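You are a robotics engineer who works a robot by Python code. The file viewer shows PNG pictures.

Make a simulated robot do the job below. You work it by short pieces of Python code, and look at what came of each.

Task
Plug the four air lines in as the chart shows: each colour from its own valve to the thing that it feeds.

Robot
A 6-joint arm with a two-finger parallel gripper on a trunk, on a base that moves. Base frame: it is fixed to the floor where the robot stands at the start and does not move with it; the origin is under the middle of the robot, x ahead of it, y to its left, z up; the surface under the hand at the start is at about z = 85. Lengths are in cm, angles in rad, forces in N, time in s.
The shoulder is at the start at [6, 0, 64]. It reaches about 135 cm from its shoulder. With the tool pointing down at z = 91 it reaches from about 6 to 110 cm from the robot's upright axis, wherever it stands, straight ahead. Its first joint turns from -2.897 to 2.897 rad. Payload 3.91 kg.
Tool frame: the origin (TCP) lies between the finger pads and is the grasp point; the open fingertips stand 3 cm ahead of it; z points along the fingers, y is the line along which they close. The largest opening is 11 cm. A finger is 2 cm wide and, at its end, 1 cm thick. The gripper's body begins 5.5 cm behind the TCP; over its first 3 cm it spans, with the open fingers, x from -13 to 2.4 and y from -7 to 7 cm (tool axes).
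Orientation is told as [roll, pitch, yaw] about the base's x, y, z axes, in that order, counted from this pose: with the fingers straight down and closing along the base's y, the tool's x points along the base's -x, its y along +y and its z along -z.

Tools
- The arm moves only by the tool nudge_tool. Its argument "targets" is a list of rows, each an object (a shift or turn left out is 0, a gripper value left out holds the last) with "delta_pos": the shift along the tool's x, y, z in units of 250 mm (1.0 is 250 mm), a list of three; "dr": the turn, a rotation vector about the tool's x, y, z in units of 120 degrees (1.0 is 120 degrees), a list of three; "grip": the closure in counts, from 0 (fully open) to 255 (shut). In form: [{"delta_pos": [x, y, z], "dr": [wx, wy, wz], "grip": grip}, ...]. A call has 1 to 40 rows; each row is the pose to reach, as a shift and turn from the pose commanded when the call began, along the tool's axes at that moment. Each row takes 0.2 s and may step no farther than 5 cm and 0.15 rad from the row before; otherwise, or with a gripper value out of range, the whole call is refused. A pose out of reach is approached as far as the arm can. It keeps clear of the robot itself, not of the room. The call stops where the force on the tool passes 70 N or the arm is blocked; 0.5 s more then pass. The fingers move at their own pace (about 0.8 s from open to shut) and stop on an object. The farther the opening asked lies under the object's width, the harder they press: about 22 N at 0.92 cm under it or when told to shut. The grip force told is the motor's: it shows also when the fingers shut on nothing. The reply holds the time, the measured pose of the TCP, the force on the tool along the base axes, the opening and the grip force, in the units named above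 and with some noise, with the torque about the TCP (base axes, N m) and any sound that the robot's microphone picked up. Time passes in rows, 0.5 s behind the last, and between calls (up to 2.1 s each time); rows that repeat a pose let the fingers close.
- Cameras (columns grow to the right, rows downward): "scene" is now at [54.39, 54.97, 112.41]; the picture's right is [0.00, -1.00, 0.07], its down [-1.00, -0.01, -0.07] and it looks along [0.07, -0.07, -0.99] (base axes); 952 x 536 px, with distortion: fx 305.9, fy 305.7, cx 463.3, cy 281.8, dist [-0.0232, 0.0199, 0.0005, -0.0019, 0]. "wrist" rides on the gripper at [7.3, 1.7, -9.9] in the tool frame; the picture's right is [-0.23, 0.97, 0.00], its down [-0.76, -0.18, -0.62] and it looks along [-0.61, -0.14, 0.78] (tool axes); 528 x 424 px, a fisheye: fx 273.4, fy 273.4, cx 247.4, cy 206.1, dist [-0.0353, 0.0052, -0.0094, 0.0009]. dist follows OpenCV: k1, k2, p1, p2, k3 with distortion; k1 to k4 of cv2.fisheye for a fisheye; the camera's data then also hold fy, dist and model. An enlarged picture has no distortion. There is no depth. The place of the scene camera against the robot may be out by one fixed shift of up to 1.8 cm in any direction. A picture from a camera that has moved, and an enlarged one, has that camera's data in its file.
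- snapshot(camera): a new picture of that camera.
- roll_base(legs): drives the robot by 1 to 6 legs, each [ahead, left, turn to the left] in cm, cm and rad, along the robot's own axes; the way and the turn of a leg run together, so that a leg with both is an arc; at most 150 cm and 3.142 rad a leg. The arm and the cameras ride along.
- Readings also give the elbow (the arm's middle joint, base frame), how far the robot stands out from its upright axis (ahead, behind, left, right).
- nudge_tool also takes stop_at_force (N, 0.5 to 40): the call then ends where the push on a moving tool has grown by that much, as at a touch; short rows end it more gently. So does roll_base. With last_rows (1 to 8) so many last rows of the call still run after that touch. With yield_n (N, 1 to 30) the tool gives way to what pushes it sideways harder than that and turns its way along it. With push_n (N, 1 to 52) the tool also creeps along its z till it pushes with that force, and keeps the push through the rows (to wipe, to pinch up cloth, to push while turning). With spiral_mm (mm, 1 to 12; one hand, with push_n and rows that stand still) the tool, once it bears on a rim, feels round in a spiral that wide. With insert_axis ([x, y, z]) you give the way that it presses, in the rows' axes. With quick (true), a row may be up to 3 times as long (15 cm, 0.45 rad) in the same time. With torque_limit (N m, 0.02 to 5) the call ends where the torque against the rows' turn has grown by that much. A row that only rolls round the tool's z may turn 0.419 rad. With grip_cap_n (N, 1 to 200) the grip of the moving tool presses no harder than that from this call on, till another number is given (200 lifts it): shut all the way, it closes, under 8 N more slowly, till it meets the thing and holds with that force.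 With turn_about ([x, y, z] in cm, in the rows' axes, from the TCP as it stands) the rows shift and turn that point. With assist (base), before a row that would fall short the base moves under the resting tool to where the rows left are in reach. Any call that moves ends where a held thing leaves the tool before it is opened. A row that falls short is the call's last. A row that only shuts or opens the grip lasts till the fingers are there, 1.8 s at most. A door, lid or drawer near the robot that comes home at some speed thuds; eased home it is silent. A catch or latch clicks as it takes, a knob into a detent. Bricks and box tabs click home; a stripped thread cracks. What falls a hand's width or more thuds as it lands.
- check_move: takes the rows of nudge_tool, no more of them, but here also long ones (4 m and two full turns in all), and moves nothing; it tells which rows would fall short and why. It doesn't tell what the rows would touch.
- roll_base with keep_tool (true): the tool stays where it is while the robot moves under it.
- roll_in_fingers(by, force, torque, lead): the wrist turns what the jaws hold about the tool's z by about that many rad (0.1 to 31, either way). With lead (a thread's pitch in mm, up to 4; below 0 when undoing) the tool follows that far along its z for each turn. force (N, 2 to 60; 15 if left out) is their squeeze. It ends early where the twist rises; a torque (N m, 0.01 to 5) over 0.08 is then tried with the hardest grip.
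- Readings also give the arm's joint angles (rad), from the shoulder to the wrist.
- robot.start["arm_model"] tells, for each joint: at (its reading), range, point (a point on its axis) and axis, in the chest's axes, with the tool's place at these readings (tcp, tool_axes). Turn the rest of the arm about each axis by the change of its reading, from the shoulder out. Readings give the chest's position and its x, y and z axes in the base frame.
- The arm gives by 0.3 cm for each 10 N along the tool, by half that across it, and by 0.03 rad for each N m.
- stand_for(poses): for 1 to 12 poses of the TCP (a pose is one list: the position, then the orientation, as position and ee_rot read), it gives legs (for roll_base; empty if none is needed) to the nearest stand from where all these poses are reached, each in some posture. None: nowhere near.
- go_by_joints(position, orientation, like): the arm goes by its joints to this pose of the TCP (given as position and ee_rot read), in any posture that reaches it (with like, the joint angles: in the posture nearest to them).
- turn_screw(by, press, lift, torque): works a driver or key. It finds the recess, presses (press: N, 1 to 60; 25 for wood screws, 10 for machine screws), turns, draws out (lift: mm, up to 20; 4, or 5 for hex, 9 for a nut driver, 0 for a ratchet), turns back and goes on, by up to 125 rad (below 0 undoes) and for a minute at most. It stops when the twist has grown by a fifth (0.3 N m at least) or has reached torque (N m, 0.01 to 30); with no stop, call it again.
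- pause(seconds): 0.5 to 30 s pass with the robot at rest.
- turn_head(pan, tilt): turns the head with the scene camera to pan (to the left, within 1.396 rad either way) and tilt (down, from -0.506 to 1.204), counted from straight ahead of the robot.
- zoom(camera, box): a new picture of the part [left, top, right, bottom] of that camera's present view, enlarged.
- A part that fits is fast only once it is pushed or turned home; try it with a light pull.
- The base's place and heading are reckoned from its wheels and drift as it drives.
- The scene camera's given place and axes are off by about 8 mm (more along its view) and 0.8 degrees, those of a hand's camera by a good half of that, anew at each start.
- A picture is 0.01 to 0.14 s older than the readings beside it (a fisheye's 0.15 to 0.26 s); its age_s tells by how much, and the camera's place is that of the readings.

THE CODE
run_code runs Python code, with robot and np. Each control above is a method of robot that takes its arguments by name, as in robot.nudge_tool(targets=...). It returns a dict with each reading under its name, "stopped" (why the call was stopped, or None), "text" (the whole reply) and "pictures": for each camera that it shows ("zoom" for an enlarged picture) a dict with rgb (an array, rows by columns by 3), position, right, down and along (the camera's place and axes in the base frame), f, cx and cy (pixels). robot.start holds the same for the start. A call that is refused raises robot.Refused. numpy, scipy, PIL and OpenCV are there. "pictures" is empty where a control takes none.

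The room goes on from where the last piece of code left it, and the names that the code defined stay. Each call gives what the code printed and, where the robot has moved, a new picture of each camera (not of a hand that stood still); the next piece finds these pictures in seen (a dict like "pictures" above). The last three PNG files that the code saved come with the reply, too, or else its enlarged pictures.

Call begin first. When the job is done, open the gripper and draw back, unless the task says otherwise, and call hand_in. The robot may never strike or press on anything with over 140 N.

Request:
begin()

```text
The code runs in /workdir/runs/start0.
t: 0.0
position: [42.52, 55.85, 110.98]
ee_rot: [0.0, 0.003, 0.001]
ft_force: [0.1, 0.2, -1.1]
ft_torque: [-0.02, 0.04, 0.01]
opening: 10.98
grasp_force: 0.0
joint angles: [-0.993, 0.129, 0.0, 1.349, 0.002, 1.66, 0.991]
elbow: [12.59, 10.36, 122.19]
robot x, y, heading: [0.03, 0.1, -0.002]
stands out: [55.8, 30.5, 62.9, 30.5]
chest position: [6.2, 0.13, 64.06]
chest axes: [[1.0, 0.0, -0.0024], [0.0, 1.0, -0.0023], [0.0024, 0.0023, 1.0]]
head pan, tilt: [-0.077, -0.072]
at 0 s; pictures: scene, wrist
```

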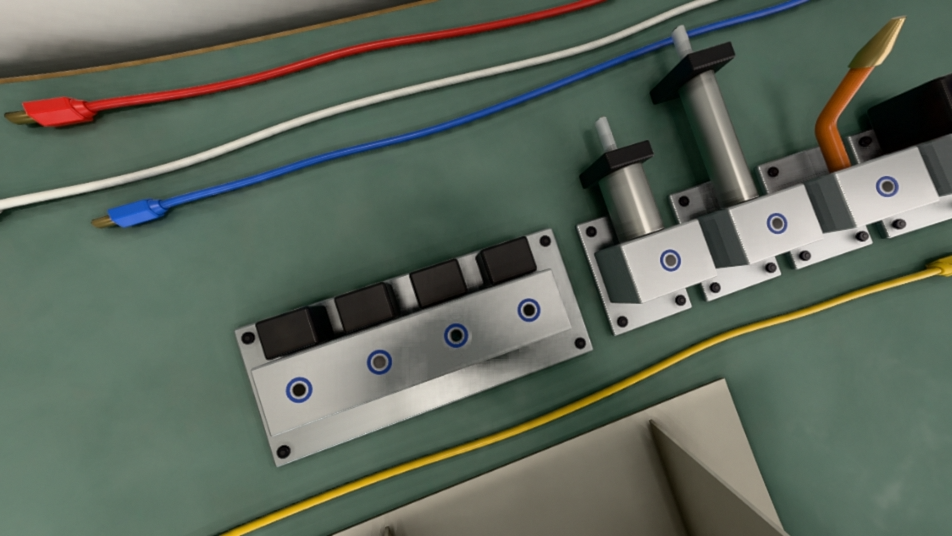

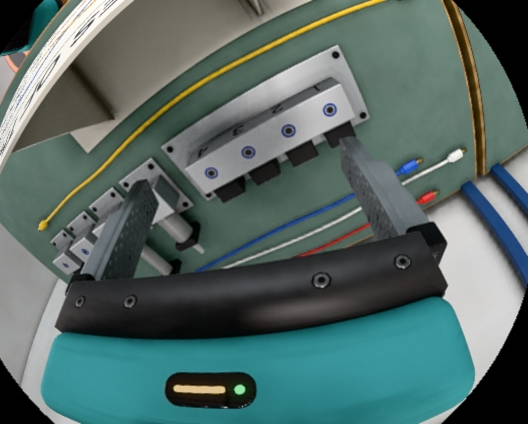

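```python
for k,v in robot.start.items():
    if k!='pictures': print(k, v)
for k,p in robot.start['pictures'].items():
    print(k,{a:(b if a!='rgb' else b.shape) for a,b in p.items()})
print([m for m in dir(robot) if not m.startswith('_')])
```

```text
stopped None
text t: 0.0
position: [42.52, 55.85, 110.98]
ee_rot: [0.0, 0.003, 0.001]
ft_force: [0.1, 0.2, -1.1]
ft_torque: [-0.02, 0.04, 0.01]
opening: 10.98
grasp_force: 0.0
joint angles: [-0.993, 0.129, 0.0, 1.349, 0.002, 1.66, 0.991]
elbow: [12.59, 10.36, 122.19]
robot x, y, heading: [0.03, 0.1, -0.002]
stands out: [55.8, 30.5, 62.9, 30.5]
chest position: [6.2, 0.13, 64.06]
chest axes: [[1.0, 0.0, -0.0024], [0.0, 1.0, -0.0023], [0.0024, 0.0023, 1.0]]
head pan, tilt: [-0.077, -0.072]
t 0.0
position [42.52, 55.85, 110.98]
ee_rot [0.0, 0.003, 0.001]
ft_force [0.1, 0.2, -1.1]
ft_torque [-0.02, 0.04, 0.01]
opening 10.98
grasp_force 0.0
joint angles [-0.993, 0.129, 0.0, 1.349, 0.002, 1.66, 0.991]
elbow [12.59, 10.36, 122.19]
robot x, y, heading [0.03, 0.1, -0.002]
stands out [55.8, 30.5, 62.9, 30.5]
chest position [6.2, 0.13, 64.06]
chest axes [[1.0, 0.0, -0.0024], [0.0, 1.0, -0.0023], [0.0024, 0.0023, 1.0]]
head pan, tilt [-0.077, -0.072]
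arm_model {'at': [-0.99239, 0.1295, 0.0, 1.34914, 0.00105, 1.65911, 0.9917], 'range': [[-2.86234, 2.86234], [-1.46608, 2.05949], [0.0, 0.0], [0.03491, 2.56563], [-2.86234, 2.86234], [-2.00713, 2.00713], [-3.00197, 3.00197]], 'point': [[-0.12, -0.11, -14.93], [-0.15, -0.14, 0.07], [1.06, 1.74, 17.71], [6.4, 9.98, 58.29], [15.68, 24.21, 64.56], [35.93, 55.23, 68.1], [35.95, 55.27, 61.1]], 'axis': [[0.0024, 0.0023, -1.0], [-0.8374, 0.5466, -0.0008], [0.0, 0.0, 0.0], [-0.8374, 0.5466, -0.0008], [0.5441, 0.8336, 0.0951], [-0.8374, 0.5465, 0.0002], [0.0036, 0.006, -1.0]], 'slides': [False, False, False, False, False, False, False], 'tcp': [36.0, 55.35, 47.6], 'tool_axes': [[-1.0, -0.0009, -0.0036], [-0.0009, 1.0, 0.006], [0.0036, 0.006, -1.0]]}
scene {'position': array([ 54.39,  54.97, 112.41]), 'right': array([ 9.000e-04, -9.972e-01,  7.490e-02]), 'down': array([-0.9975, -0.0062, -0.0702]), 'along': array([ 0.0705, -0.0746, -0.9947]), 'f': 305.9, 'cx': 463.3, 'cy': 281.8, 'fy': 305.7, 'dist': array([-0.0232,  0.0199,  0.0005, -0.0019,  0.    ]), 'model': 'radial', 'age_s': 0.022, 'rgb': (536, 952, 3)}
wrist {'position': array([ 35.23,  57.44, 120.75]), 'right': array([0.2257, 0.9742, 0.0013]), 'down': array([ 0.7619, -0.1773,  0.6228]), 'along': array([ 0.6071, -0.1395, -0.7823]), 'f': 273.4, 'cx': 247.4, 'cy': 206.1, 'fy': 273.4, 'dist': array([-0.0353,  0.0052, -0.0094,  0.0009]), 'model': 'fisheye', 'age_s': 0.205, 'rgb': (424, 528, 3)}
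['Refused', 'start']
at 0 s; pictures: none, as the robot has not moved
```

```python
from PIL import Image
import cv2
r=robot.zoom(camera='wrist', box=[0,0,200,160])
print({a:(b if a!='rgb' else b.shape) for a,b in r['pictures']['zoom'].items()})
r=robot.zoom(camera='wrist', box=[130,20,400,230])
r=robot.zoom(camera='scene', box=[560,0,952,340])
```

```text
{'position': array([ 35.23,  57.44, 120.75]), 'right': array([0.2257, 0.9742, 0.0013]), 'down': array([ 0.7619, -0.1773,  0.6228]), 'along': array([ 0.6071, -0.1395, -0.7823]), 'f': 267.7, 'cx': 573.9, 'cy': 573.9, 'age_s': 0.205, 'rgb': (528, 528, 3)}
at 0 s; pictures: 002_zoom.png, 003_zoom.png, 004_zoom.png
```

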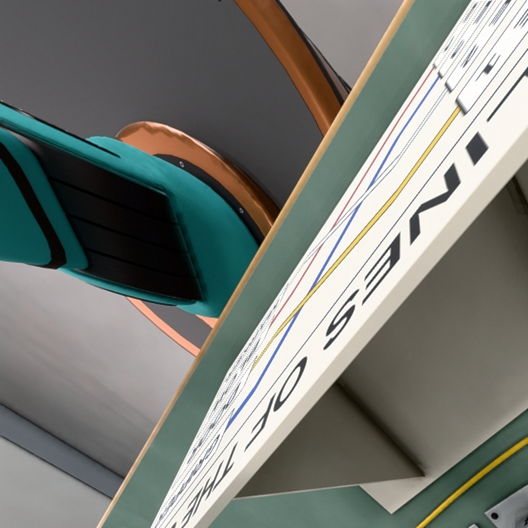

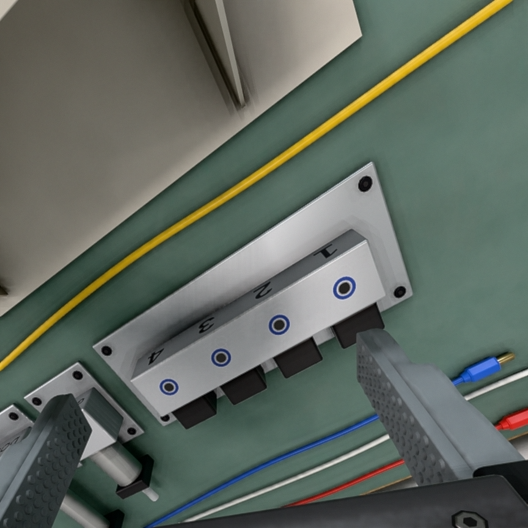

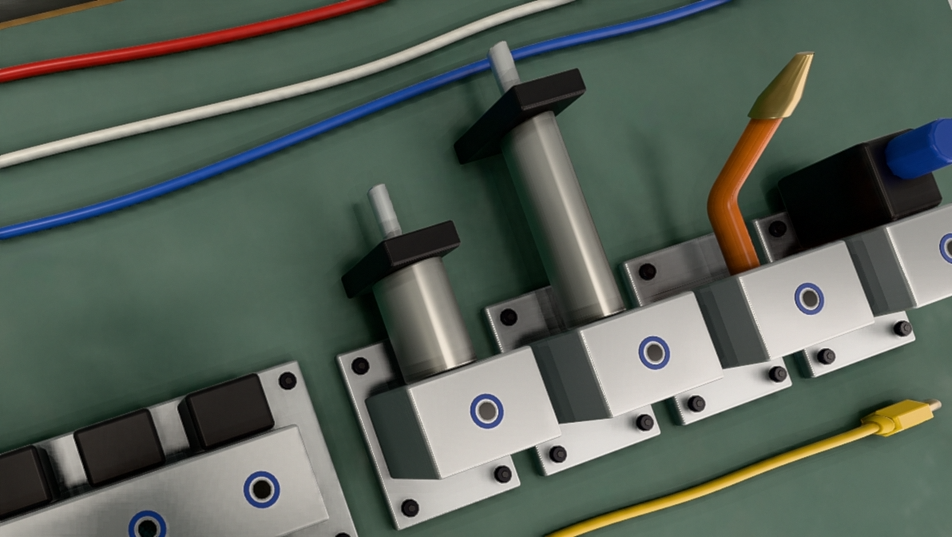

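```python
import pickle, os
PICS={}
def keep(name,p):
    PICS[name]=p
    return p
def save(p,name,scale=1):
    im=Image.fromarray(p['rgb'] if isinstance(p,dict) else p)
    if scale!=1: im=im.resize((int(im.width*scale),int(im.height*scale)),Image.LANCZOS)
    im.save(name+'.png')
keep('s0',robot.start['pictures']['scene']); keep('w0',robot.start['pictures']['wrist'])
for i,(pan,tilt) in enumerate([(0,0.9),(0.7,0),(-0.8,-0.1)]):
    r=robot.turn_head(pan=pan,tilt=tilt)
    print(r['text'] if i==0 else r['head pan, tilt'])
    p=r['pictures']['scene']; keep('h%d'%i,p); save(p,'h%d'%i)
    print({a:b for a,b in p.items() if a in('position','right','down','along')})
```

```text
t: 1.4
position: [42.55, 55.87, 110.97]
ee_rot: [-0.001, 0.003, 0.001]
ft_force: [0.1, 0.4, 0.7]
ft_torque: [0.02, -0.01, -0.01]
opening: 10.98
grasp_force: 0.1
joint angles: [-0.993, 0.131, 0.0, 1.347, 0.002, 1.66, 0.991]
elbow: [12.59, 10.36, 122.19]
robot x, y, heading: [0.03, 0.1, -0.002]
stands out: [53.6, 30.5, 62.9, 30.5]
chest position: [6.2, 0.13, 64.06]
chest axes: [[1.0, 0.0, -0.0024], [0.0, 1.0, -0.0023], [0.0024, 0.0023, 1.0]]
head pan, tilt: [-0.03, 0.518]
cut short: leg 1
Traceback (most recent call last):
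  File "code3", line 14, in <module>
    p=r['pictures']['scene']; keep('h%d'%i,p); save(p,'h%d'%i)
      ~~~~~~~~~~~~~^^^^^^^^^
KeyError: 'scene'
at 1 s; pictures: scene, wrist
```

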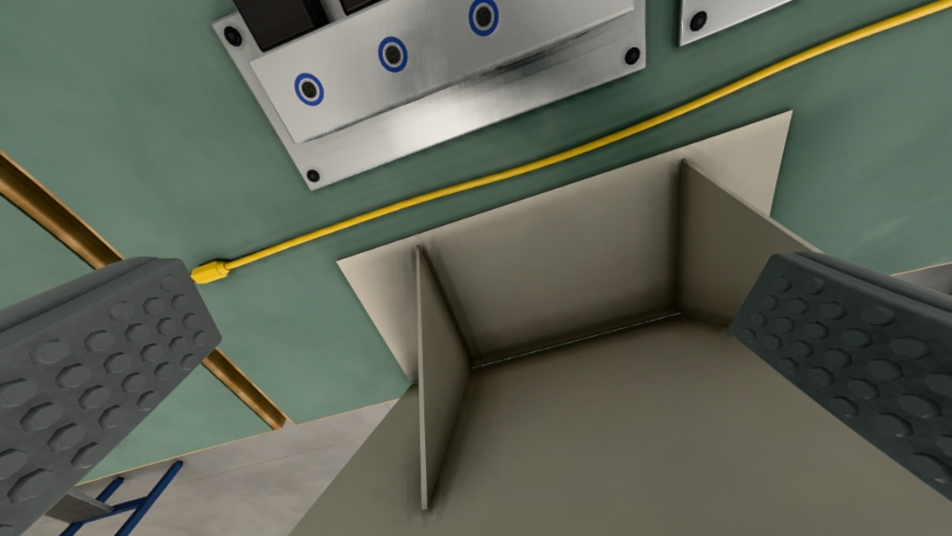

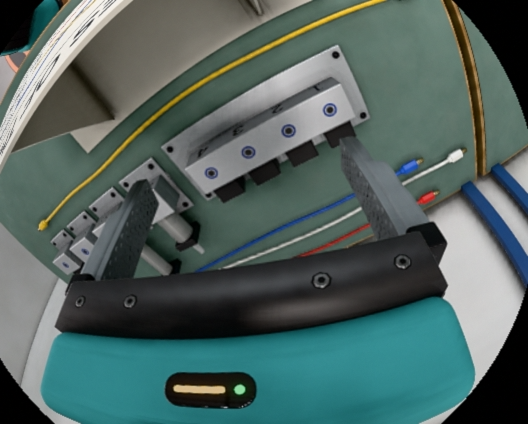

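```python
def camprint(p): print({a:b for a,b in p.items() if a in('position','right','down','along','age_s')})
camprint(seen['scene']); keep('h0',seen['scene'])
print(r.keys(), r['stopped'])
r=robot.nudge_tool(targets=[{'delta_pos':[0,0,-0.025*i/0.25]} for i in range(1,5)])
print(r['text'])
for k,p in r['pictures'].items(): print(k); camprint(p)
```

```text
{'position': array([ 47.37,  55.54, 112.5 ]), 'right': array([ 9.000e-04, -9.996e-01,  2.860e-02]), 'down': array([-0.8672,  0.0134,  0.4977]), 'along': array([-0.4979, -0.0252, -0.8669]), 'age_s': 0.018}
dict_keys(['stopped', 'text', 't', 'position', 'ee_rot', 'ft_force', 'ft_torque', 'opening', 'grasp_force', 'joint angles', 'elbow', 'robot x, y, heading', 'stands out', 'chest position', 'chest axes', 'head pan, tilt', 'cut short', 'pictures']) None
t: 3.5
position: [42.4, 55.8, 121.16]
ee_rot: [-0.001, 0.003, 0.001]
ft_force: [0.6, 0.1, -0.8]
ft_torque: [-0.02, -0.02, 0.01]
opening: 10.98
grasp_force: 0.2
joint angles: [-0.995, 0.18, 0.0, 1.094, 0.002, 1.866, 0.993]
elbow: [14.13, 12.64, 121.39]
joints allow a turn about the tool's z of: [1.571, -3.665]
robot x, y, heading: [0.03, 0.1, -0.002]
stands out: [53.4, 30.5, 62.7, 30.5]
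chest position: [6.21, 0.14, 64.06]
chest axes: [[1.0, 0.0, -0.0025], [0.0, 1.0, -0.0023], [0.0025, 0.0023, 1.0]]
head pan, tilt: [-0.03, 0.518]
at 4 s; pictures: scene, wrist
```

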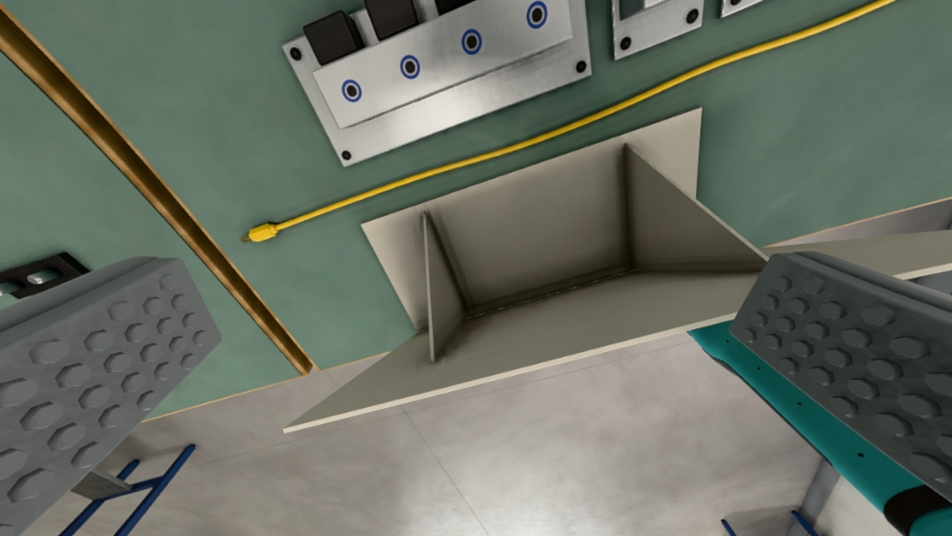

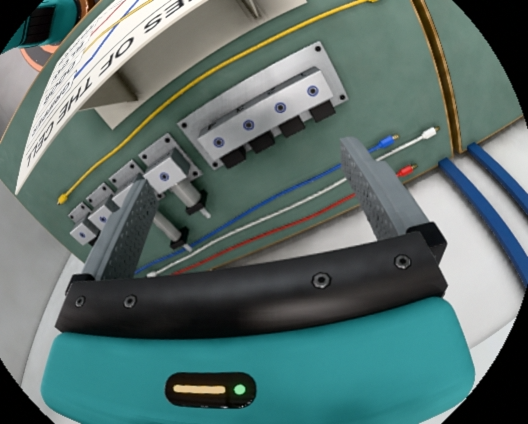

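```python
from scipy.spatial.transform import Rotation as Rot, Slerp
np.set_printoptions(precision=3,suppress=True,linewidth=160)
R0=np.diag([-1.,1,-1])
def eul2R(e): return Rot.from_euler('xyz',e).as_matrix()@R0
def R2eul(R): return Rot.from_matrix(R@R0.T).as_euler('xyz')
S={'r':r}
def upd(r):
    if 'position' in r: S['r']=r
    return r
def pose():
    r=S['r']; return np.array(r['position'],float), eul2R(r['ee_rot'])
def brief(r=None):
    r=r or S['r']
    print('t',r['t'],'pos',r['position'],'rot',r['ee_rot'],'F',r['ft_force'],'T',r['ft_torque'],'open',r['opening'],'gf',r['grasp_force'],'stop',r['stopped'])
    known={'stopped','text','t','position','ee_rot','ft_force','ft_torque','opening','grasp_force','joint angles','elbow','robot x, y, heading','stands out','chest position','chest axes','head pan, tilt','pictures',"joints allow a turn about the tool's z of"}
    ex={k:v for k,v in r.items() if k not in known}
    if ex: print('   ',ex)
def snap(cam,name=None):
    rr=robot.snapshot(camera=cam); p=rr['pictures'][cam]
    p['tcp'],p['R']=pose(); p['head']=S['r']['head pan, tilt']
    if name: PICS[name]=p
    return p
def cam_in_tool(p):
    P,R=p['tcp'],p['R']
    return R.T@(p['position']-P), R.T@np.c_[p['right'],p['down'],p['along']]
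def head(pan,tilt):
    r=upd(robot.turn_head(pan=pan,tilt=tilt)); print('head',r['head pan, tilt'],r.get('cut short'),r['stopped'],r['stands out']); return r
for i,(pan,tilt) in enumerate([(0,0),(0.7,0),(1.39,0)]):
    head(pan,tilt); p=snap('scene','hp%d'%i); w=snap('wrist','wp%d'%i)
    print(cam_in_tool(p)[0], cam_in_tool(p)[1][:,2])
save(PICS['hp0'],'a'); save(PICS['hp1'],'b'); save(PICS['wp1'],'c',2)
```

```text
head [0.0, 0.0] None None [55.0, 30.5, 62.7, 30.5]
[-10.946  -0.084  -1.163] [-0.     0.002  1.   ]
head [0.696, 0.0] None None [55.0, 30.5, 63.8, 30.5]
[-10.961   7.513  -3.94 ] [-0.001  0.643  0.766]
head [1.389, 0.0] None None [55.0, 30.5, 64.9, 30.5]
[-10.949  11.568 -10.884] [0.    0.984 0.18 ]
at 8 s; pictures: scene, wrist, a.png, b.png, c.png
```

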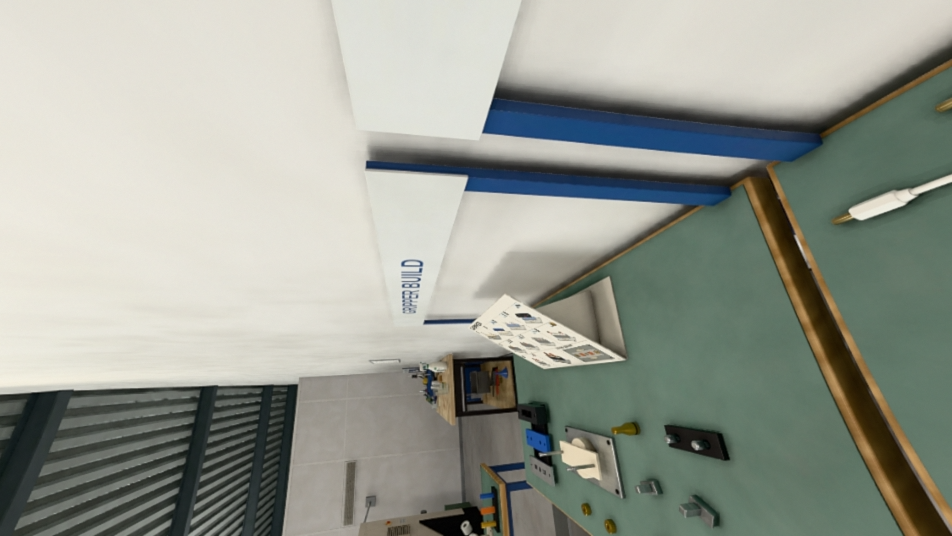

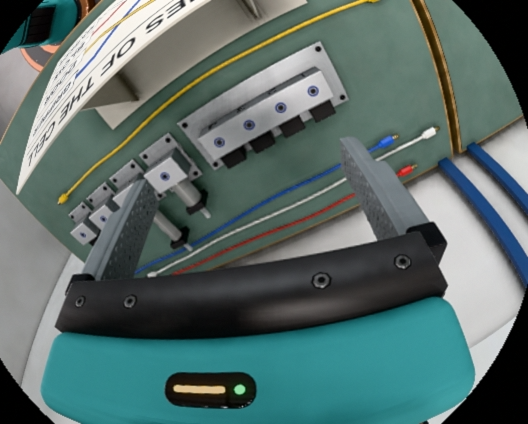

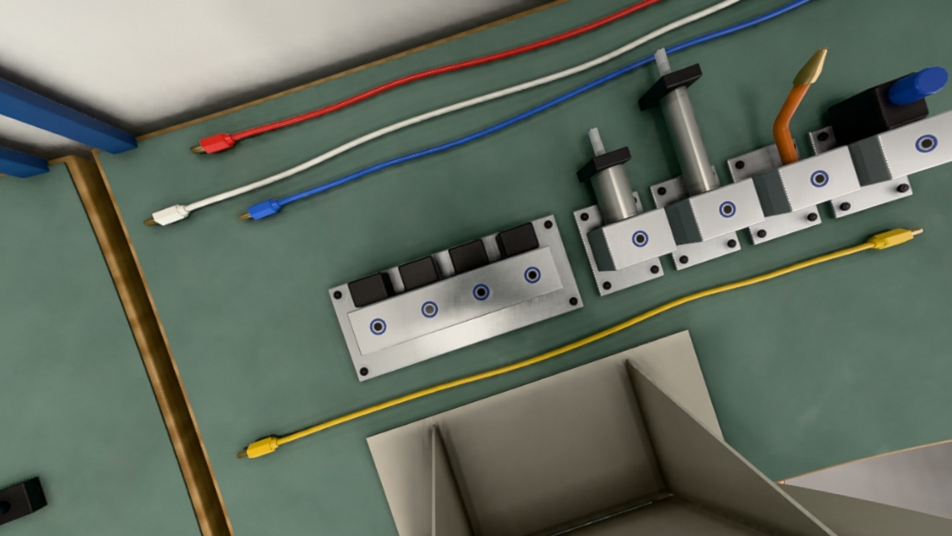

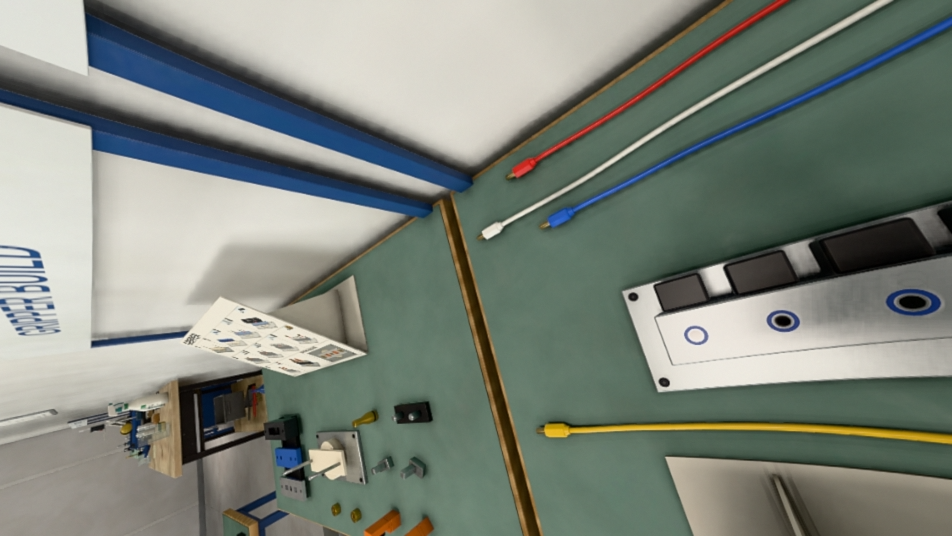

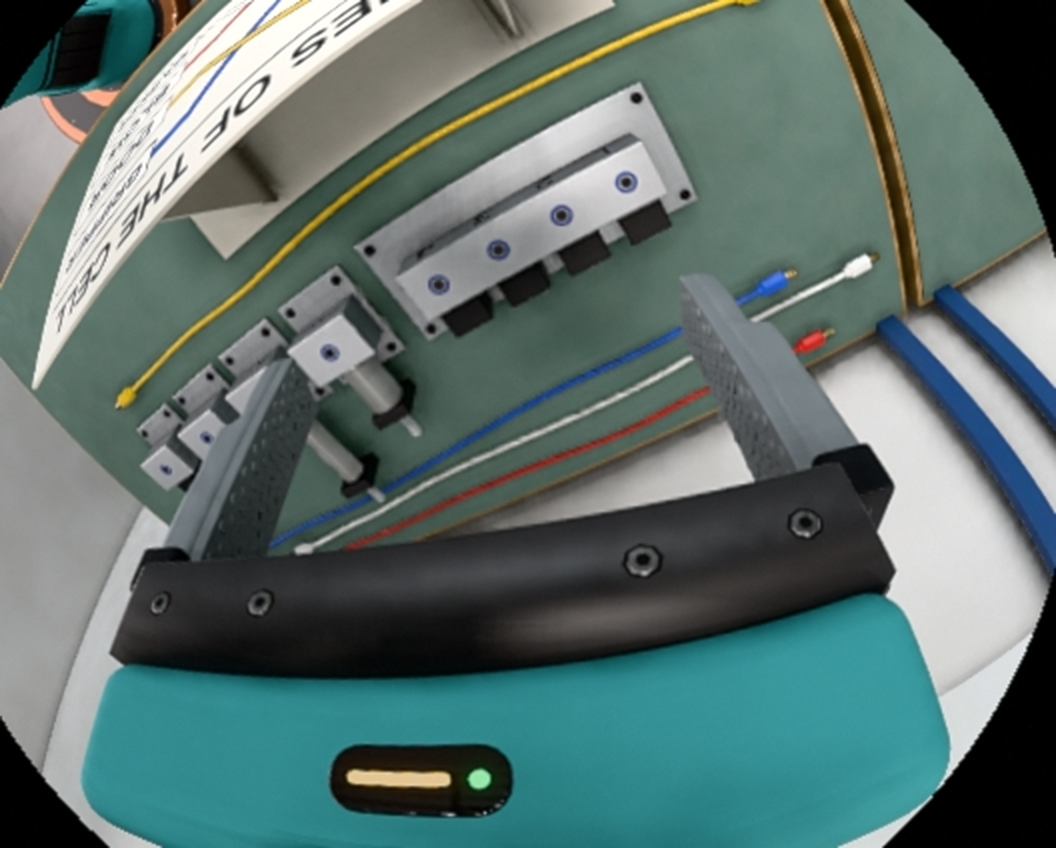

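```python
def rows_to(P1,R1,P0=None,Rr0=None,step=4.0,astep=0.12,grip=None,nmin=1):
    if P0 is None: P0,Rr0=pose()
    d=Rr0.T@(np.array(P1,float)-P0); w=Rot.from_matrix(Rr0.T@R1).as_rotvec()
    n=int(max(nmin,np.ceil(np.linalg.norm(d)/step),np.ceil(np.linalg.norm(w)/astep)))
    rows=[]
    for i in range(1,n+1):
        row={'delta_pos':list(d*i/n/25.),'dr':list(w*i/n/(2*np.pi/3))}
        if grip is not None: row['grip']=grip
        rows.append(row)
    return rows
def move(P1,R1=None,step=4.0,astep=0.12,grip=None,quiet=False,**kw):
    P0,Rr0=pose()
    if R1 is None: R1=Rr0
    rows=rows_to(P1,R1,step=step,astep=astep,grip=grip)
    while len(rows)>40:
        r=upd(robot.nudge_tool(targets=rows[:40],**kw))
        if r['stopped']: brief(r); return r
        rows=rows_to(P1,R1,step=step,astep=astep,grip=grip)
    r=upd(robot.nudge_tool(targets=rows,**kw))
    if not quiet or r['stopped']: brief(r)
    return r
def ray(p,u,v):
    if p.get('model')=='fisheye':
        K=np.array([[p['f'],0,p['cx']],[0,p['fy'],p['cy']],[0,0,1]])
        x=(u-p['cx'])/p['f']; y=(v-p['cy'])/p['fy']; td=np.hypot(x,y); k=p['dist']; th=td
        for _ in range(20): th=td/(1+k[0]*th**2+k[1]*th**4+k[2]*th**6+k[3]*th**8)
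        d=np.array([x/td*np.sin(th),y/td*np.sin(th),np.cos(th)]) if td>1e-9 else np.array([0,0,1.])
    elif 'dist' in p:
        K=np.array([[p['f'],0,p['cx']],[0,p['fy'],p['cy']],[0,0,1]])
        q=cv2.undistortPointsIter(np.array([[[u,v]]],float),K,np.array(p['dist'],float),None,None,(cv2.TERM_CRITERIA_COUNT|cv2.TERM_CRITERIA_EPS,100,1e-10))[0,0]
        d=np.array([q[0],q[1],1.])
    else: d=np.array([(u-p['cx'])/p['f'],(v-p['cy'])/p.get('fy',p['f']),1.])
    d=np.c_[p['right'],p['down'],p['along']]@d
    return np.array(p['position'],float), d/np.linalg.norm(d)
def onz(p,u,v,z):
    o,d=ray(p,u,v); return o+d*(z-o[2])/d[2]
def tri(obs):
    A=np.zeros((3,3)); b=np.zeros(3); L=[]
    for p,u,v in obs:
        o,d=ray(p,u,v); M=np.eye(3)-np.outer(d,d); A+=M; b+=M@o; L.append((M,o))
    X=np.linalg.solve(A,b); return X,[round(float(np.linalg.norm(M@(X-o))),2) for M,o in L]
def projc(p,Xc):
    Xc=np.atleast_2d(Xc)
    if p.get('model')=='fisheye':
        rr=np.hypot(Xc[:,0],Xc[:,1]); th=np.arctan2(rr,Xc[:,2]); k=p['dist']
        td=th*(1+k[0]*th**2+k[1]*th**4+k[2]*th**6+k[3]*th**8); s=td/np.maximum(rr,1e-12)
        x,y=Xc[:,0]*s,Xc[:,1]*s
    else:
        x,y=Xc[:,0]/Xc[:,2],Xc[:,1]/Xc[:,2]
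        if 'dist' in p:
            k1,k2,p1,p2,k3=p['dist']; r2=x*x+y*y; g=1+k1*r2+k2*r2**2+k3*r2**3
            x,y=x*g+2*p1*x*y+p2*(r2+2*x*x), y*g+p1*(r2+2*y*y)+2*p2*x*y
    return np.c_[p['f']*x+p['cx'],p.get('fy',p['f'])*y+p['cy']]
def proj(p,X):
    return projc(p,(np.atleast_2d(X)-p['position'])@np.c_[p['right'],p['down'],p['along']])
for nm,(u,v) in dict(v1=(378,326),v4=(532,274),d1=(640,238),d4=(927,143),edgeL=(135,137),edgeR=(560,2)).items():
    print(nm,onz(PICS['hp0'],u,v,85))
print(tri([(PICS['s0'],299,389),(PICS['hp0'],378,326),(PICS['w0'],329.5,110),(PICS['wp1'],313,91)]))
print(tri([(PICS['s0'],670,260),(PICS['hp0'],640,238),(PICS['wp1'],165,176)]))
head(0,-0.45)
move([42,56,127]); move([8,56,127])
p=snap('scene','c0'); 
```

```text
v1 [47.823 66.155 85.   ]
v4 [54.198 47.341 85.   ]
d1 [58.65  33.998 85.   ]
d4 [69.495  1.618 85.   ]
edgeL [70.747 95.364 85.   ]
edgeR [87.55  43.864 85.   ]
(array([47.947, 65.556, 87.5  ]), [0.25, 0.26, 0.08, 0.11])
(array([58.083, 35.587, 87.791]), [0.33, 0.17, 0.37])
head [0.002, -0.45] None None [58.4, 30.5, 62.7, 30.5]
t 10.8 pos [41.94, 55.84, 126.88] rot [0.0, 0.003, 0.001] F [-0.1, 0.7, -0.5] T [0.01, 0.02, 0.01] open 10.98 gf 0.0 stop None
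t 13.2 pos [8.02, 56.27, 127.1] rot [-0.001, 0.001, 0.001] F [-0.7, 0.8, 0.2] T [-0.02, 0.01, 0.01] open 10.98 gf 0.0 stop None
at 13 s; pictures: scene, wrist
```

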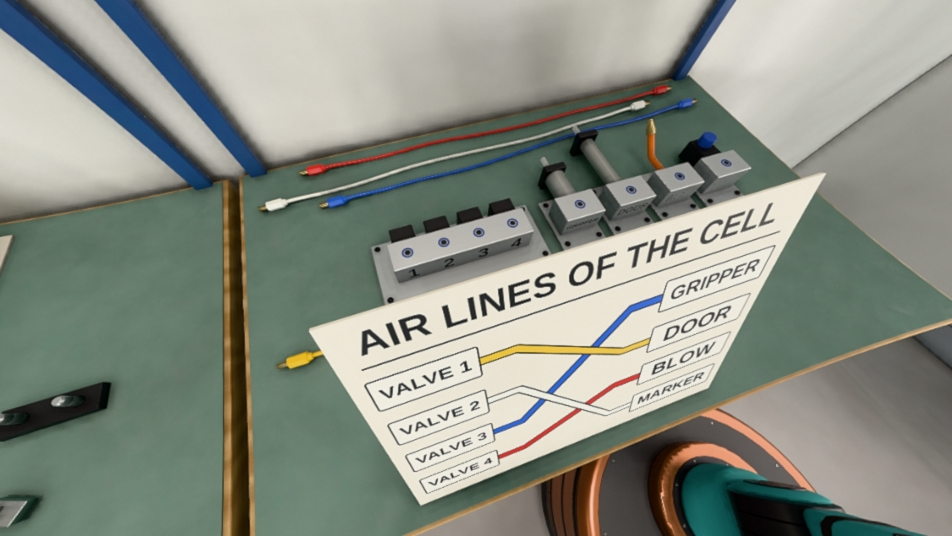

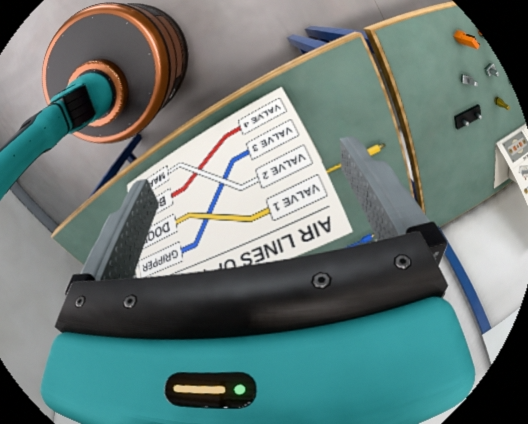

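```python
PICS['cw0']=snap('wrist')
r1=robot.zoom(camera='scene', box=[290,160,850,520])
r2=robot.zoom(camera='scene', box=[520,110,780,260])
r3=robot.zoom(camera='scene', box=[240,60,720,330])
```

```text
at 13 s; pictures: 025_zoom.png, 026_zoom.png, 027_zoom.png
```

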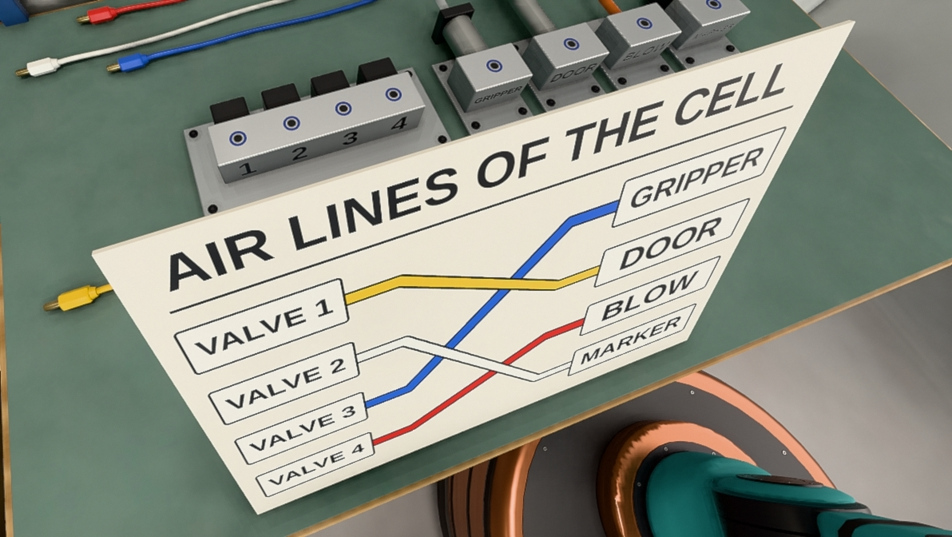

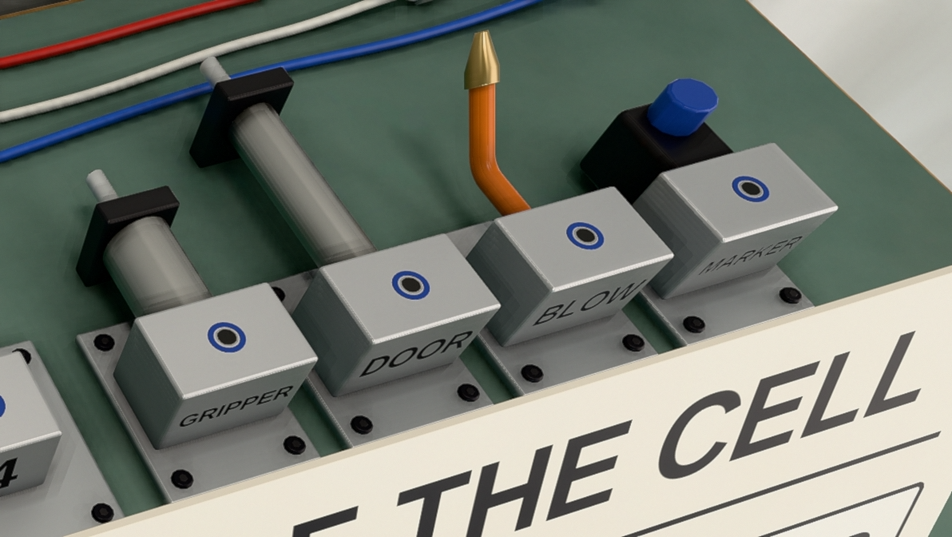

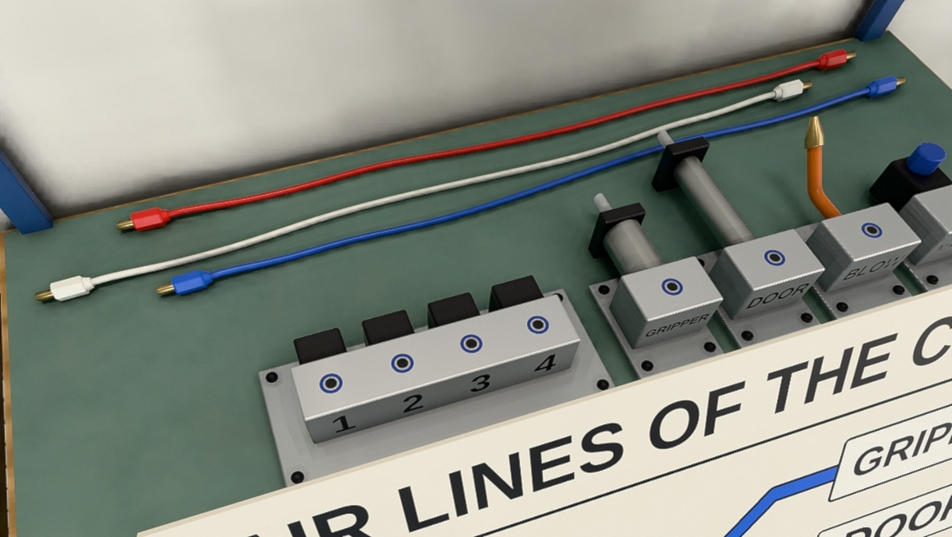

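```python
c0,cw0,hp0,hp1,hp2,wp1=[PICS[k] for k in('c0','cw0','hp0','hp1','hp2','wp1')]
ang=np.radians(18)
U=np.array([np.sin(ang),-np.cos(ang),0]); V=np.array([np.cos(ang),np.sin(ang),0]); Z=np.array([0,0,1.])
def uvz(X): X=np.array(X); return np.array([X@U,X@V,X[...,2]]).T
def W(u,v,z): return u*U+v*V+z*Z
for nm,o in dict(chTL=[(c0,310,329),(cw0,353,235)],chTR=[(c0,825,174),(wp1,18,193)],chBL=[(c0,421,503),(cw0,282,88)],chBR=[(c0,708,389),(cw0,128,186)],
   yelL=[(c0,279,367),(hp0,239,456),(hp1,539,430)],whL=[(c0,260,209),(hp0,145,222),(hp1,477,237)],blL=[(c0,321,206),(hp0,241,216),(hp1,542,226)],redL=[(c0,300,173),(hp0,192,151),(hp1,507,178)],
   v1=[(c0,407,252),(hp0,378,326),(hp1,697,335)],d4=[(c0,725,162),(hp0,927,143)],nozzle=[(c0,652,119),(hp0,823,49)],knob=[(c0,708,137),(hp0,936,80)]).items():
    X,e=tri(o); print(nm,uvz(X),e)
head(-0.9,-0.45); save(snap('scene','c1'),'a')
head(0.9,-0.45); save(snap('scene','c2'),'b')
head(0,-0.45)
move([8,56,127],eul2R([0,-0.7,0.31])); snap('scene','c3');
```

```text
chTL [-54.316  49.35  110.159] [0.01, 0.01]
chTR [-14.372  48.462 112.621] [0.25, 0.25]
chBL [-54.166  33.522  81.871] [0.03, 0.03]
chBR [-9.902 33.929 82.836] [0.02, 0.02]
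yelL [-68.978  56.14   85.241] [0.19, 0.06, 0.22]
whL [-70.292  86.333  85.899] [0.22, 0.06, 0.2]
blL [-59.394  83.416  86.   ] [0.32, 0.11, 0.28]
redL [-62.109  92.27   86.527] [0.4, 0.1, 0.3]
v1 [-46.647  66.143  90.242] [0.2, 0.15, 0.13]
d4 [12.186 66.79  90.348] [0.19, 0.19]
nozzle [ 2.759 78.318 92.971] [0.26, 0.26]
knob [11.73  72.231 91.727] [0.02, 0.02]
head [-0.901, -0.45] None None [30.5, 30.5, 63.3, 30.5]
head [0.899, -0.45] None None [30.5, 30.5, 64.5, 30.5]
head [0.0, -0.45] None None [30.5, 30.5, 63.3, 30.5]
t 21.4 pos [8.25, 55.75, 126.93] rot [0.003, -0.7, 0.309] F [0.3, 0.7, -0.2] T [0.0, 0.0, 0.02] open 10.98 gf 0.0 stop None
at 21 s; pictures: scene, wrist, a.png, b.png
```

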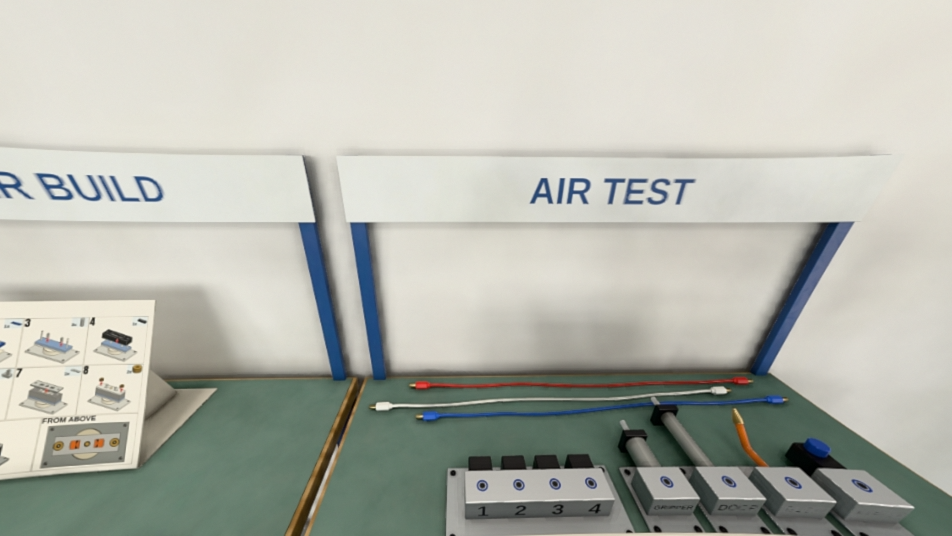

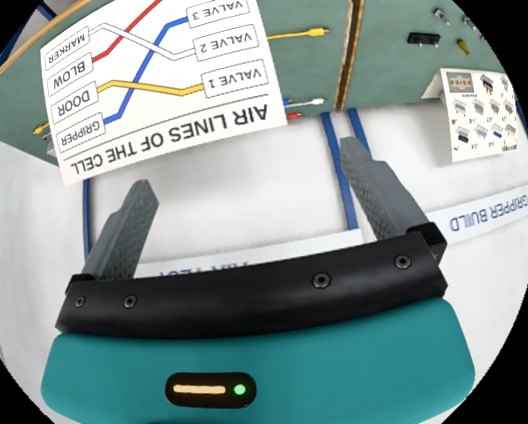

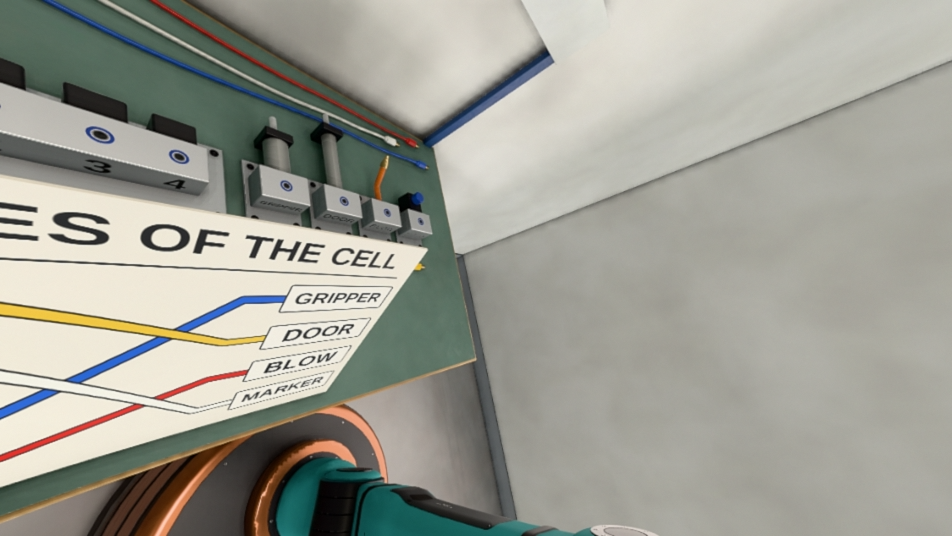

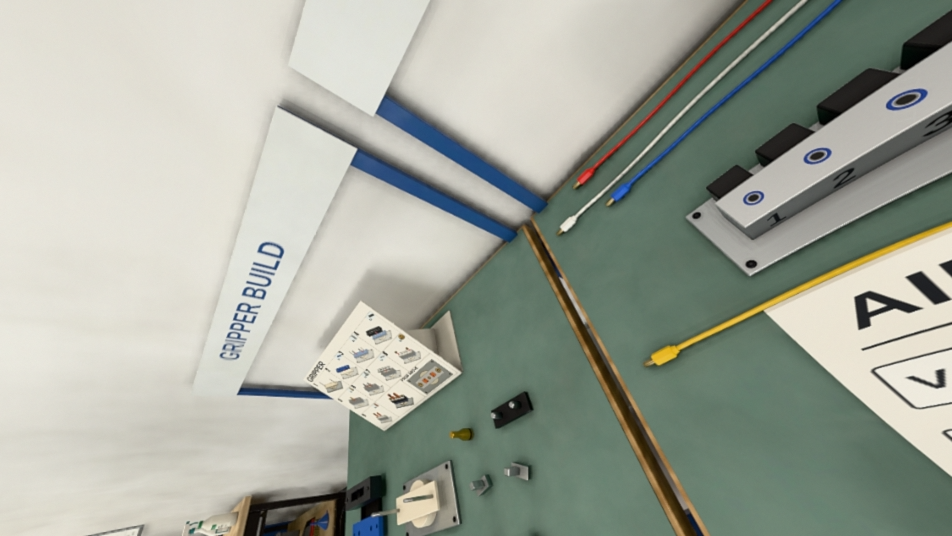

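```python
AM=robot.start['arm_model']
q_at=np.array(AM['at']); q_rng=np.array(AM['range']); JP=np.array(AM['point']); JA=np.array(AM['axis']); 
JA=np.array([a/np.linalg.norm(a) if np.linalg.norm(a)>0 else a for a in JA])
T_tcp=np.array(AM['tcp']); T_ax=np.array(AM['tool_axes']).T
uu,_,vv=np.linalg.svd(T_ax); T_ax=uu@vv
def chest():
    r=S['r']; A=np.array(r['chest axes']).T; a,_,b=np.linalg.svd(A); return np.array(r['chest position']),a@b
def fk(q,ch=None):
    c,A=ch or chest(); R=A.copy(); t=c.copy(); fr=[]
    for i in range(7):
        if i!=2:
            Ri=Rot.from_rotvec(JA[i]*(q[i]-q_at[i])).as_matrix()
            t=t+R@(JP[i]-Ri@JP[i]); R=R@Ri
        fr.append((R.copy(),t.copy()))
    return R@T_tcp+t, R@T_ax, fr
P,R,fr=fk(S['r']['joint angles']); print(P,R2eul(R),[ (f[0]@JP[i]+f[1]).round(1) for i,f in enumerate(fr)],S['r']['elbow'])
head(1.39,0)
move([-2,62,127],eul2R([0,0,0]))
sup=[]
def probe(al,tag):
    # tool direction (sin al,0,cos al) to base +y
    a=np.radians(abs(al)); s=np.sign(al)
    z=np.array([0,np.cos(a),-np.sin(a)]); x=s*np.array([0,np.sin(a),np.cos(a)]); R=np.c_[x,np.cross(z,x),z]
    r=move([-2,62,127],R,quiet=True); P,Rm=pose(); bx,by,bh=r['robot x, y, heading']
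    l=np.array([-np.sin(bh),np.cos(bh),0]); h=r['stands out'][2]-(P-[bx,by,0])@l; d=Rm.T@l
    sup.append((tag,d,h)); print(tag,al,d,round(h,2))
for al in (-90,-75,-60,-50,-40,-30,-20,-10): probe(al,'pan1.39')
```

```text
[  7.819  55.415 127.102] [ 0.002 -0.702  0.31 ] [array([ 5.9, -0.1, 49.1]), array([ 5.9, -0.1, 64.1]), array([ 6.1, -1.1, 81.8]), array([  5.6,   1. , 123.5]), array([  2.4,  16.2, 132.7]), array([ -4.8,  51.3, 142.8]), array([ -0.5,  52.7, 137.4])] [5.58, 1.1, 123.36]
head [1.388, -0.002] None None [30.5, 30.5, 64.5, 30.5]
t 25.4 pos [-2.21, 62.02, 127.04] rot [0.001, -0.006, 0.0] F [0.6, 0.4, -0.8] T [-0.01, 0.01, 0.02] open 10.98 gf 0.1 stop None
pan1.39 -90 [-1.     0.002 -0.001] 13.0
pan1.39 -75 [-0.967  0.     0.256] 10.32
pan1.39 -60 [-0.864 -0.008  0.503] 7.01
pan1.39 -50 [-0.767 -0.     0.641] 4.74
pan1.39 -40 [-0.641 -0.002  0.768] 2.97
pan1.39 -30 [-0.501  0.004  0.865] 3.23
pan1.39 -20 [-0.339 -0.008  0.941] 3.26
pan1.39 -10 [-0.178 -0.004  0.984] 3.1
at 38 s; pictures: scene, wrist
```

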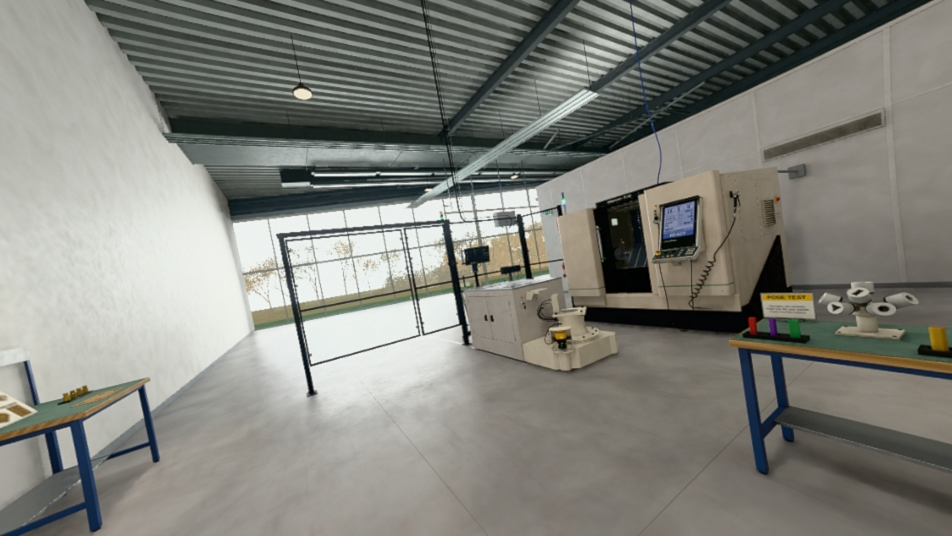

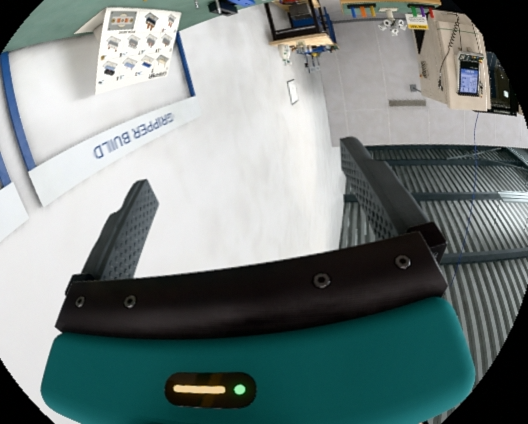

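```python
head(1.39,0.4)
for al in (-45,-55,-70,-90): probe(al,'pan1.39 t.4')
head(0,0.4)
for al in (-90,-70,-55,-45): probe(al,'pan0 t.4')
head(0,0)
for al in (-45,-55,-70,-90): probe(al,'pan0 t0')
head(1.39,0)
move([-2,62,127],eul2R([0,0,0]))
for al in (90,75,60,50,45,40,30): probe(al,'wristside')
print(S['r']['joint angles'])
```

```text
head [1.388, 0.398] None None [30.5, 30.5, 65.2, 30.5]
pan1.39 t.4 -45 [-0.705 -0.001  0.71 ] 3.02
pan1.39 t.4 -55 [-0.821  0.003  0.571] 4.22
pan1.39 t.4 -70 [-0.94  -0.002  0.342] 7.73
pan1.39 t.4 -90 [-1.    -0.     0.007] 11.52
head [0.002, 0.398] None None [30.5, 30.5, 73.5, 30.5]
pan0 t.4 -90 [-1.    -0.01   0.001] 11.57
pan0 t.4 -70 [-0.941 -0.001  0.338] 7.46
pan0 t.4 -55 [-0.82   0.001  0.573] 5.53
pan0 t.4 -45 [-0.708  0.002  0.706] 4.01
head [0.002, 0.0] None None [30.5, 30.5, 67.9, 30.5]
pan0 t0 -45 [-0.708 -0.007  0.706] 6.01
pan0 t0 -55 [-0.817 -0.001  0.576] 7.96
pan0 t0 -70 [-0.939 -0.002  0.344] 10.4
pan0 t0 -90 [-1.    -0.    -0.001] 12.75
head [1.389, 0.0] None None [30.5, 30.5, 74.7, 30.5]
t 60.7 pos [-2.11, 62.09, 126.98] rot [0.003, -0.006, -0.001] F [-0.5, -2.0, -0.2] T [-0.04, 0.02, 0.01] open 10.98 gf 0.1 stop None
wristside 90 [0.678 0.735 0.   ] 9.02
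wristside 75 [ 0.684  0.73  -0.002] 9.0
wristside 60 [0.899 0.247 0.361] 5.5
wristside 50 [0.895 0.243 0.373] 5.28
wristside 45 [0.888 0.243 0.392] 4.98
wristside 40 [0.879 0.242 0.41 ] 4.71
wristside 30 [0.857 0.232 0.46 ] 3.86
[-1.686, -0.038, 0.0, 1.285, 0.01, 1.41, 3.012]
at 68 s; pictures: scene, wrist
```

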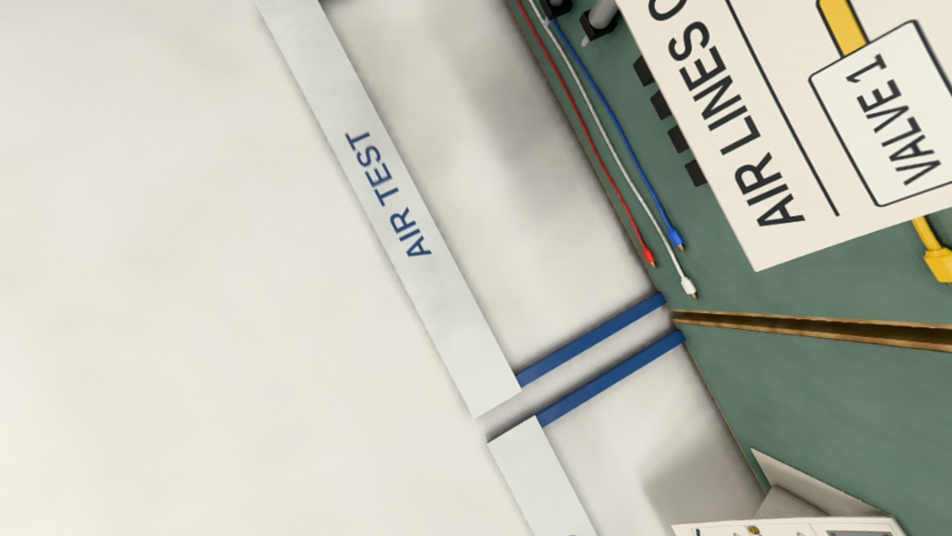

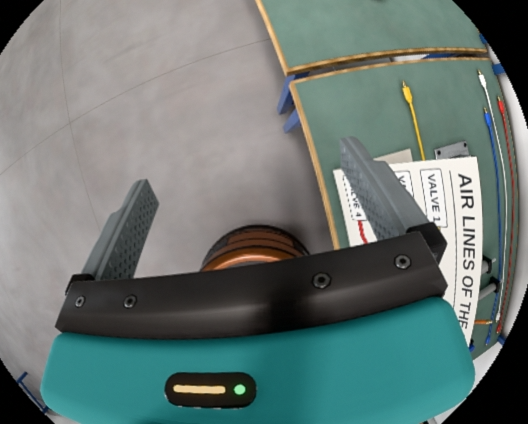

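```python
sup=[s for s in sup if s[0]!='wristside']
move([-2,62,127],eul2R([0,0,0]))
head(1.39,0.4)
move([-42,48,127],eul2R([0,0,0]))
def probe2(dt,tag):
    dt=np.array(dt,float); dt/=np.linalg.norm(dt)
    Rb=eul2R([0,0,0]); a=Rb@dt; b=np.array([-1.,0,0]); ax=np.cross(a,b); s=np.linalg.norm(ax)
    R=Rb if s<1e-6 else Rot.from_rotvec(ax/s*np.arctan2(s,a@b)).as_matrix()@Rb
    r=move([-42,48,127],R,quiet=True); P,Rm=pose(); bx,by,bh=r['robot x, y, heading']
    l=-np.array([np.cos(bh),np.sin(bh),0]); h=r['stands out'][1]-(P-[bx,by,0])@l; d=Rm.T@l
    sup.append((tag,d,h)); print(tag,d,round(h,2))
for al in (90,80,70,60,55,50,45,40,30):
    probe2([np.sin(np.radians(al)),0,np.cos(np.radians(al))],'wristside %d'%al)
move([-42,48,127],eul2R([0,0,0]))
print(S['r']['joint angles'])
```

```text
t 71.3 pos [-1.96, 62.04, 126.87] rot [-0.003, -0.002, 0.0] F [0.1, 1.6, -0.6] T [-0.01, 0.01, 0.01] open 10.98 gf 0.0 stop None
head [1.389, 0.398] None None [30.5, 30.5, 72.1, 30.5]
t 76.1 pos [-41.84, 47.85, 126.86] rot [0.0, 0.001, 0.0] F [-0.4, 0.8, -0.1] T [0.0, -0.02, -0.01] open 10.98 gf 0.1 stop None
wristside 90 [1.    0.002 0.001] 9.87
wristside 80 [0.987 0.002 0.163] 8.02
wristside 70 [0.94  0.006 0.342] 5.48
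wristside 60 [ 0.865 -0.     0.502] 2.82
wristside 55 [0.82  0.005 0.573] 2.24
wristside 50 [0.767 0.003 0.641] 2.57
wristside 45 [ 0.703 -0.003  0.711] 2.66
wristside 40 [0.645 0.005 0.764] 2.71
wristside 30 [ 0.498 -0.002  0.867] 3.08
t 88.1 pos [-42.16, 47.86, 126.94] rot [0.005, 0.008, 0.0] F [-0.7, -0.5, -0.6] T [-0.02, 0.0, 0.0] open 10.98 gf 0.0 stop None
[-2.36, 0.265, 0.0, 0.862, 0.002, 2.004, 2.36]
at 88 s; pictures: scene, wrist
```

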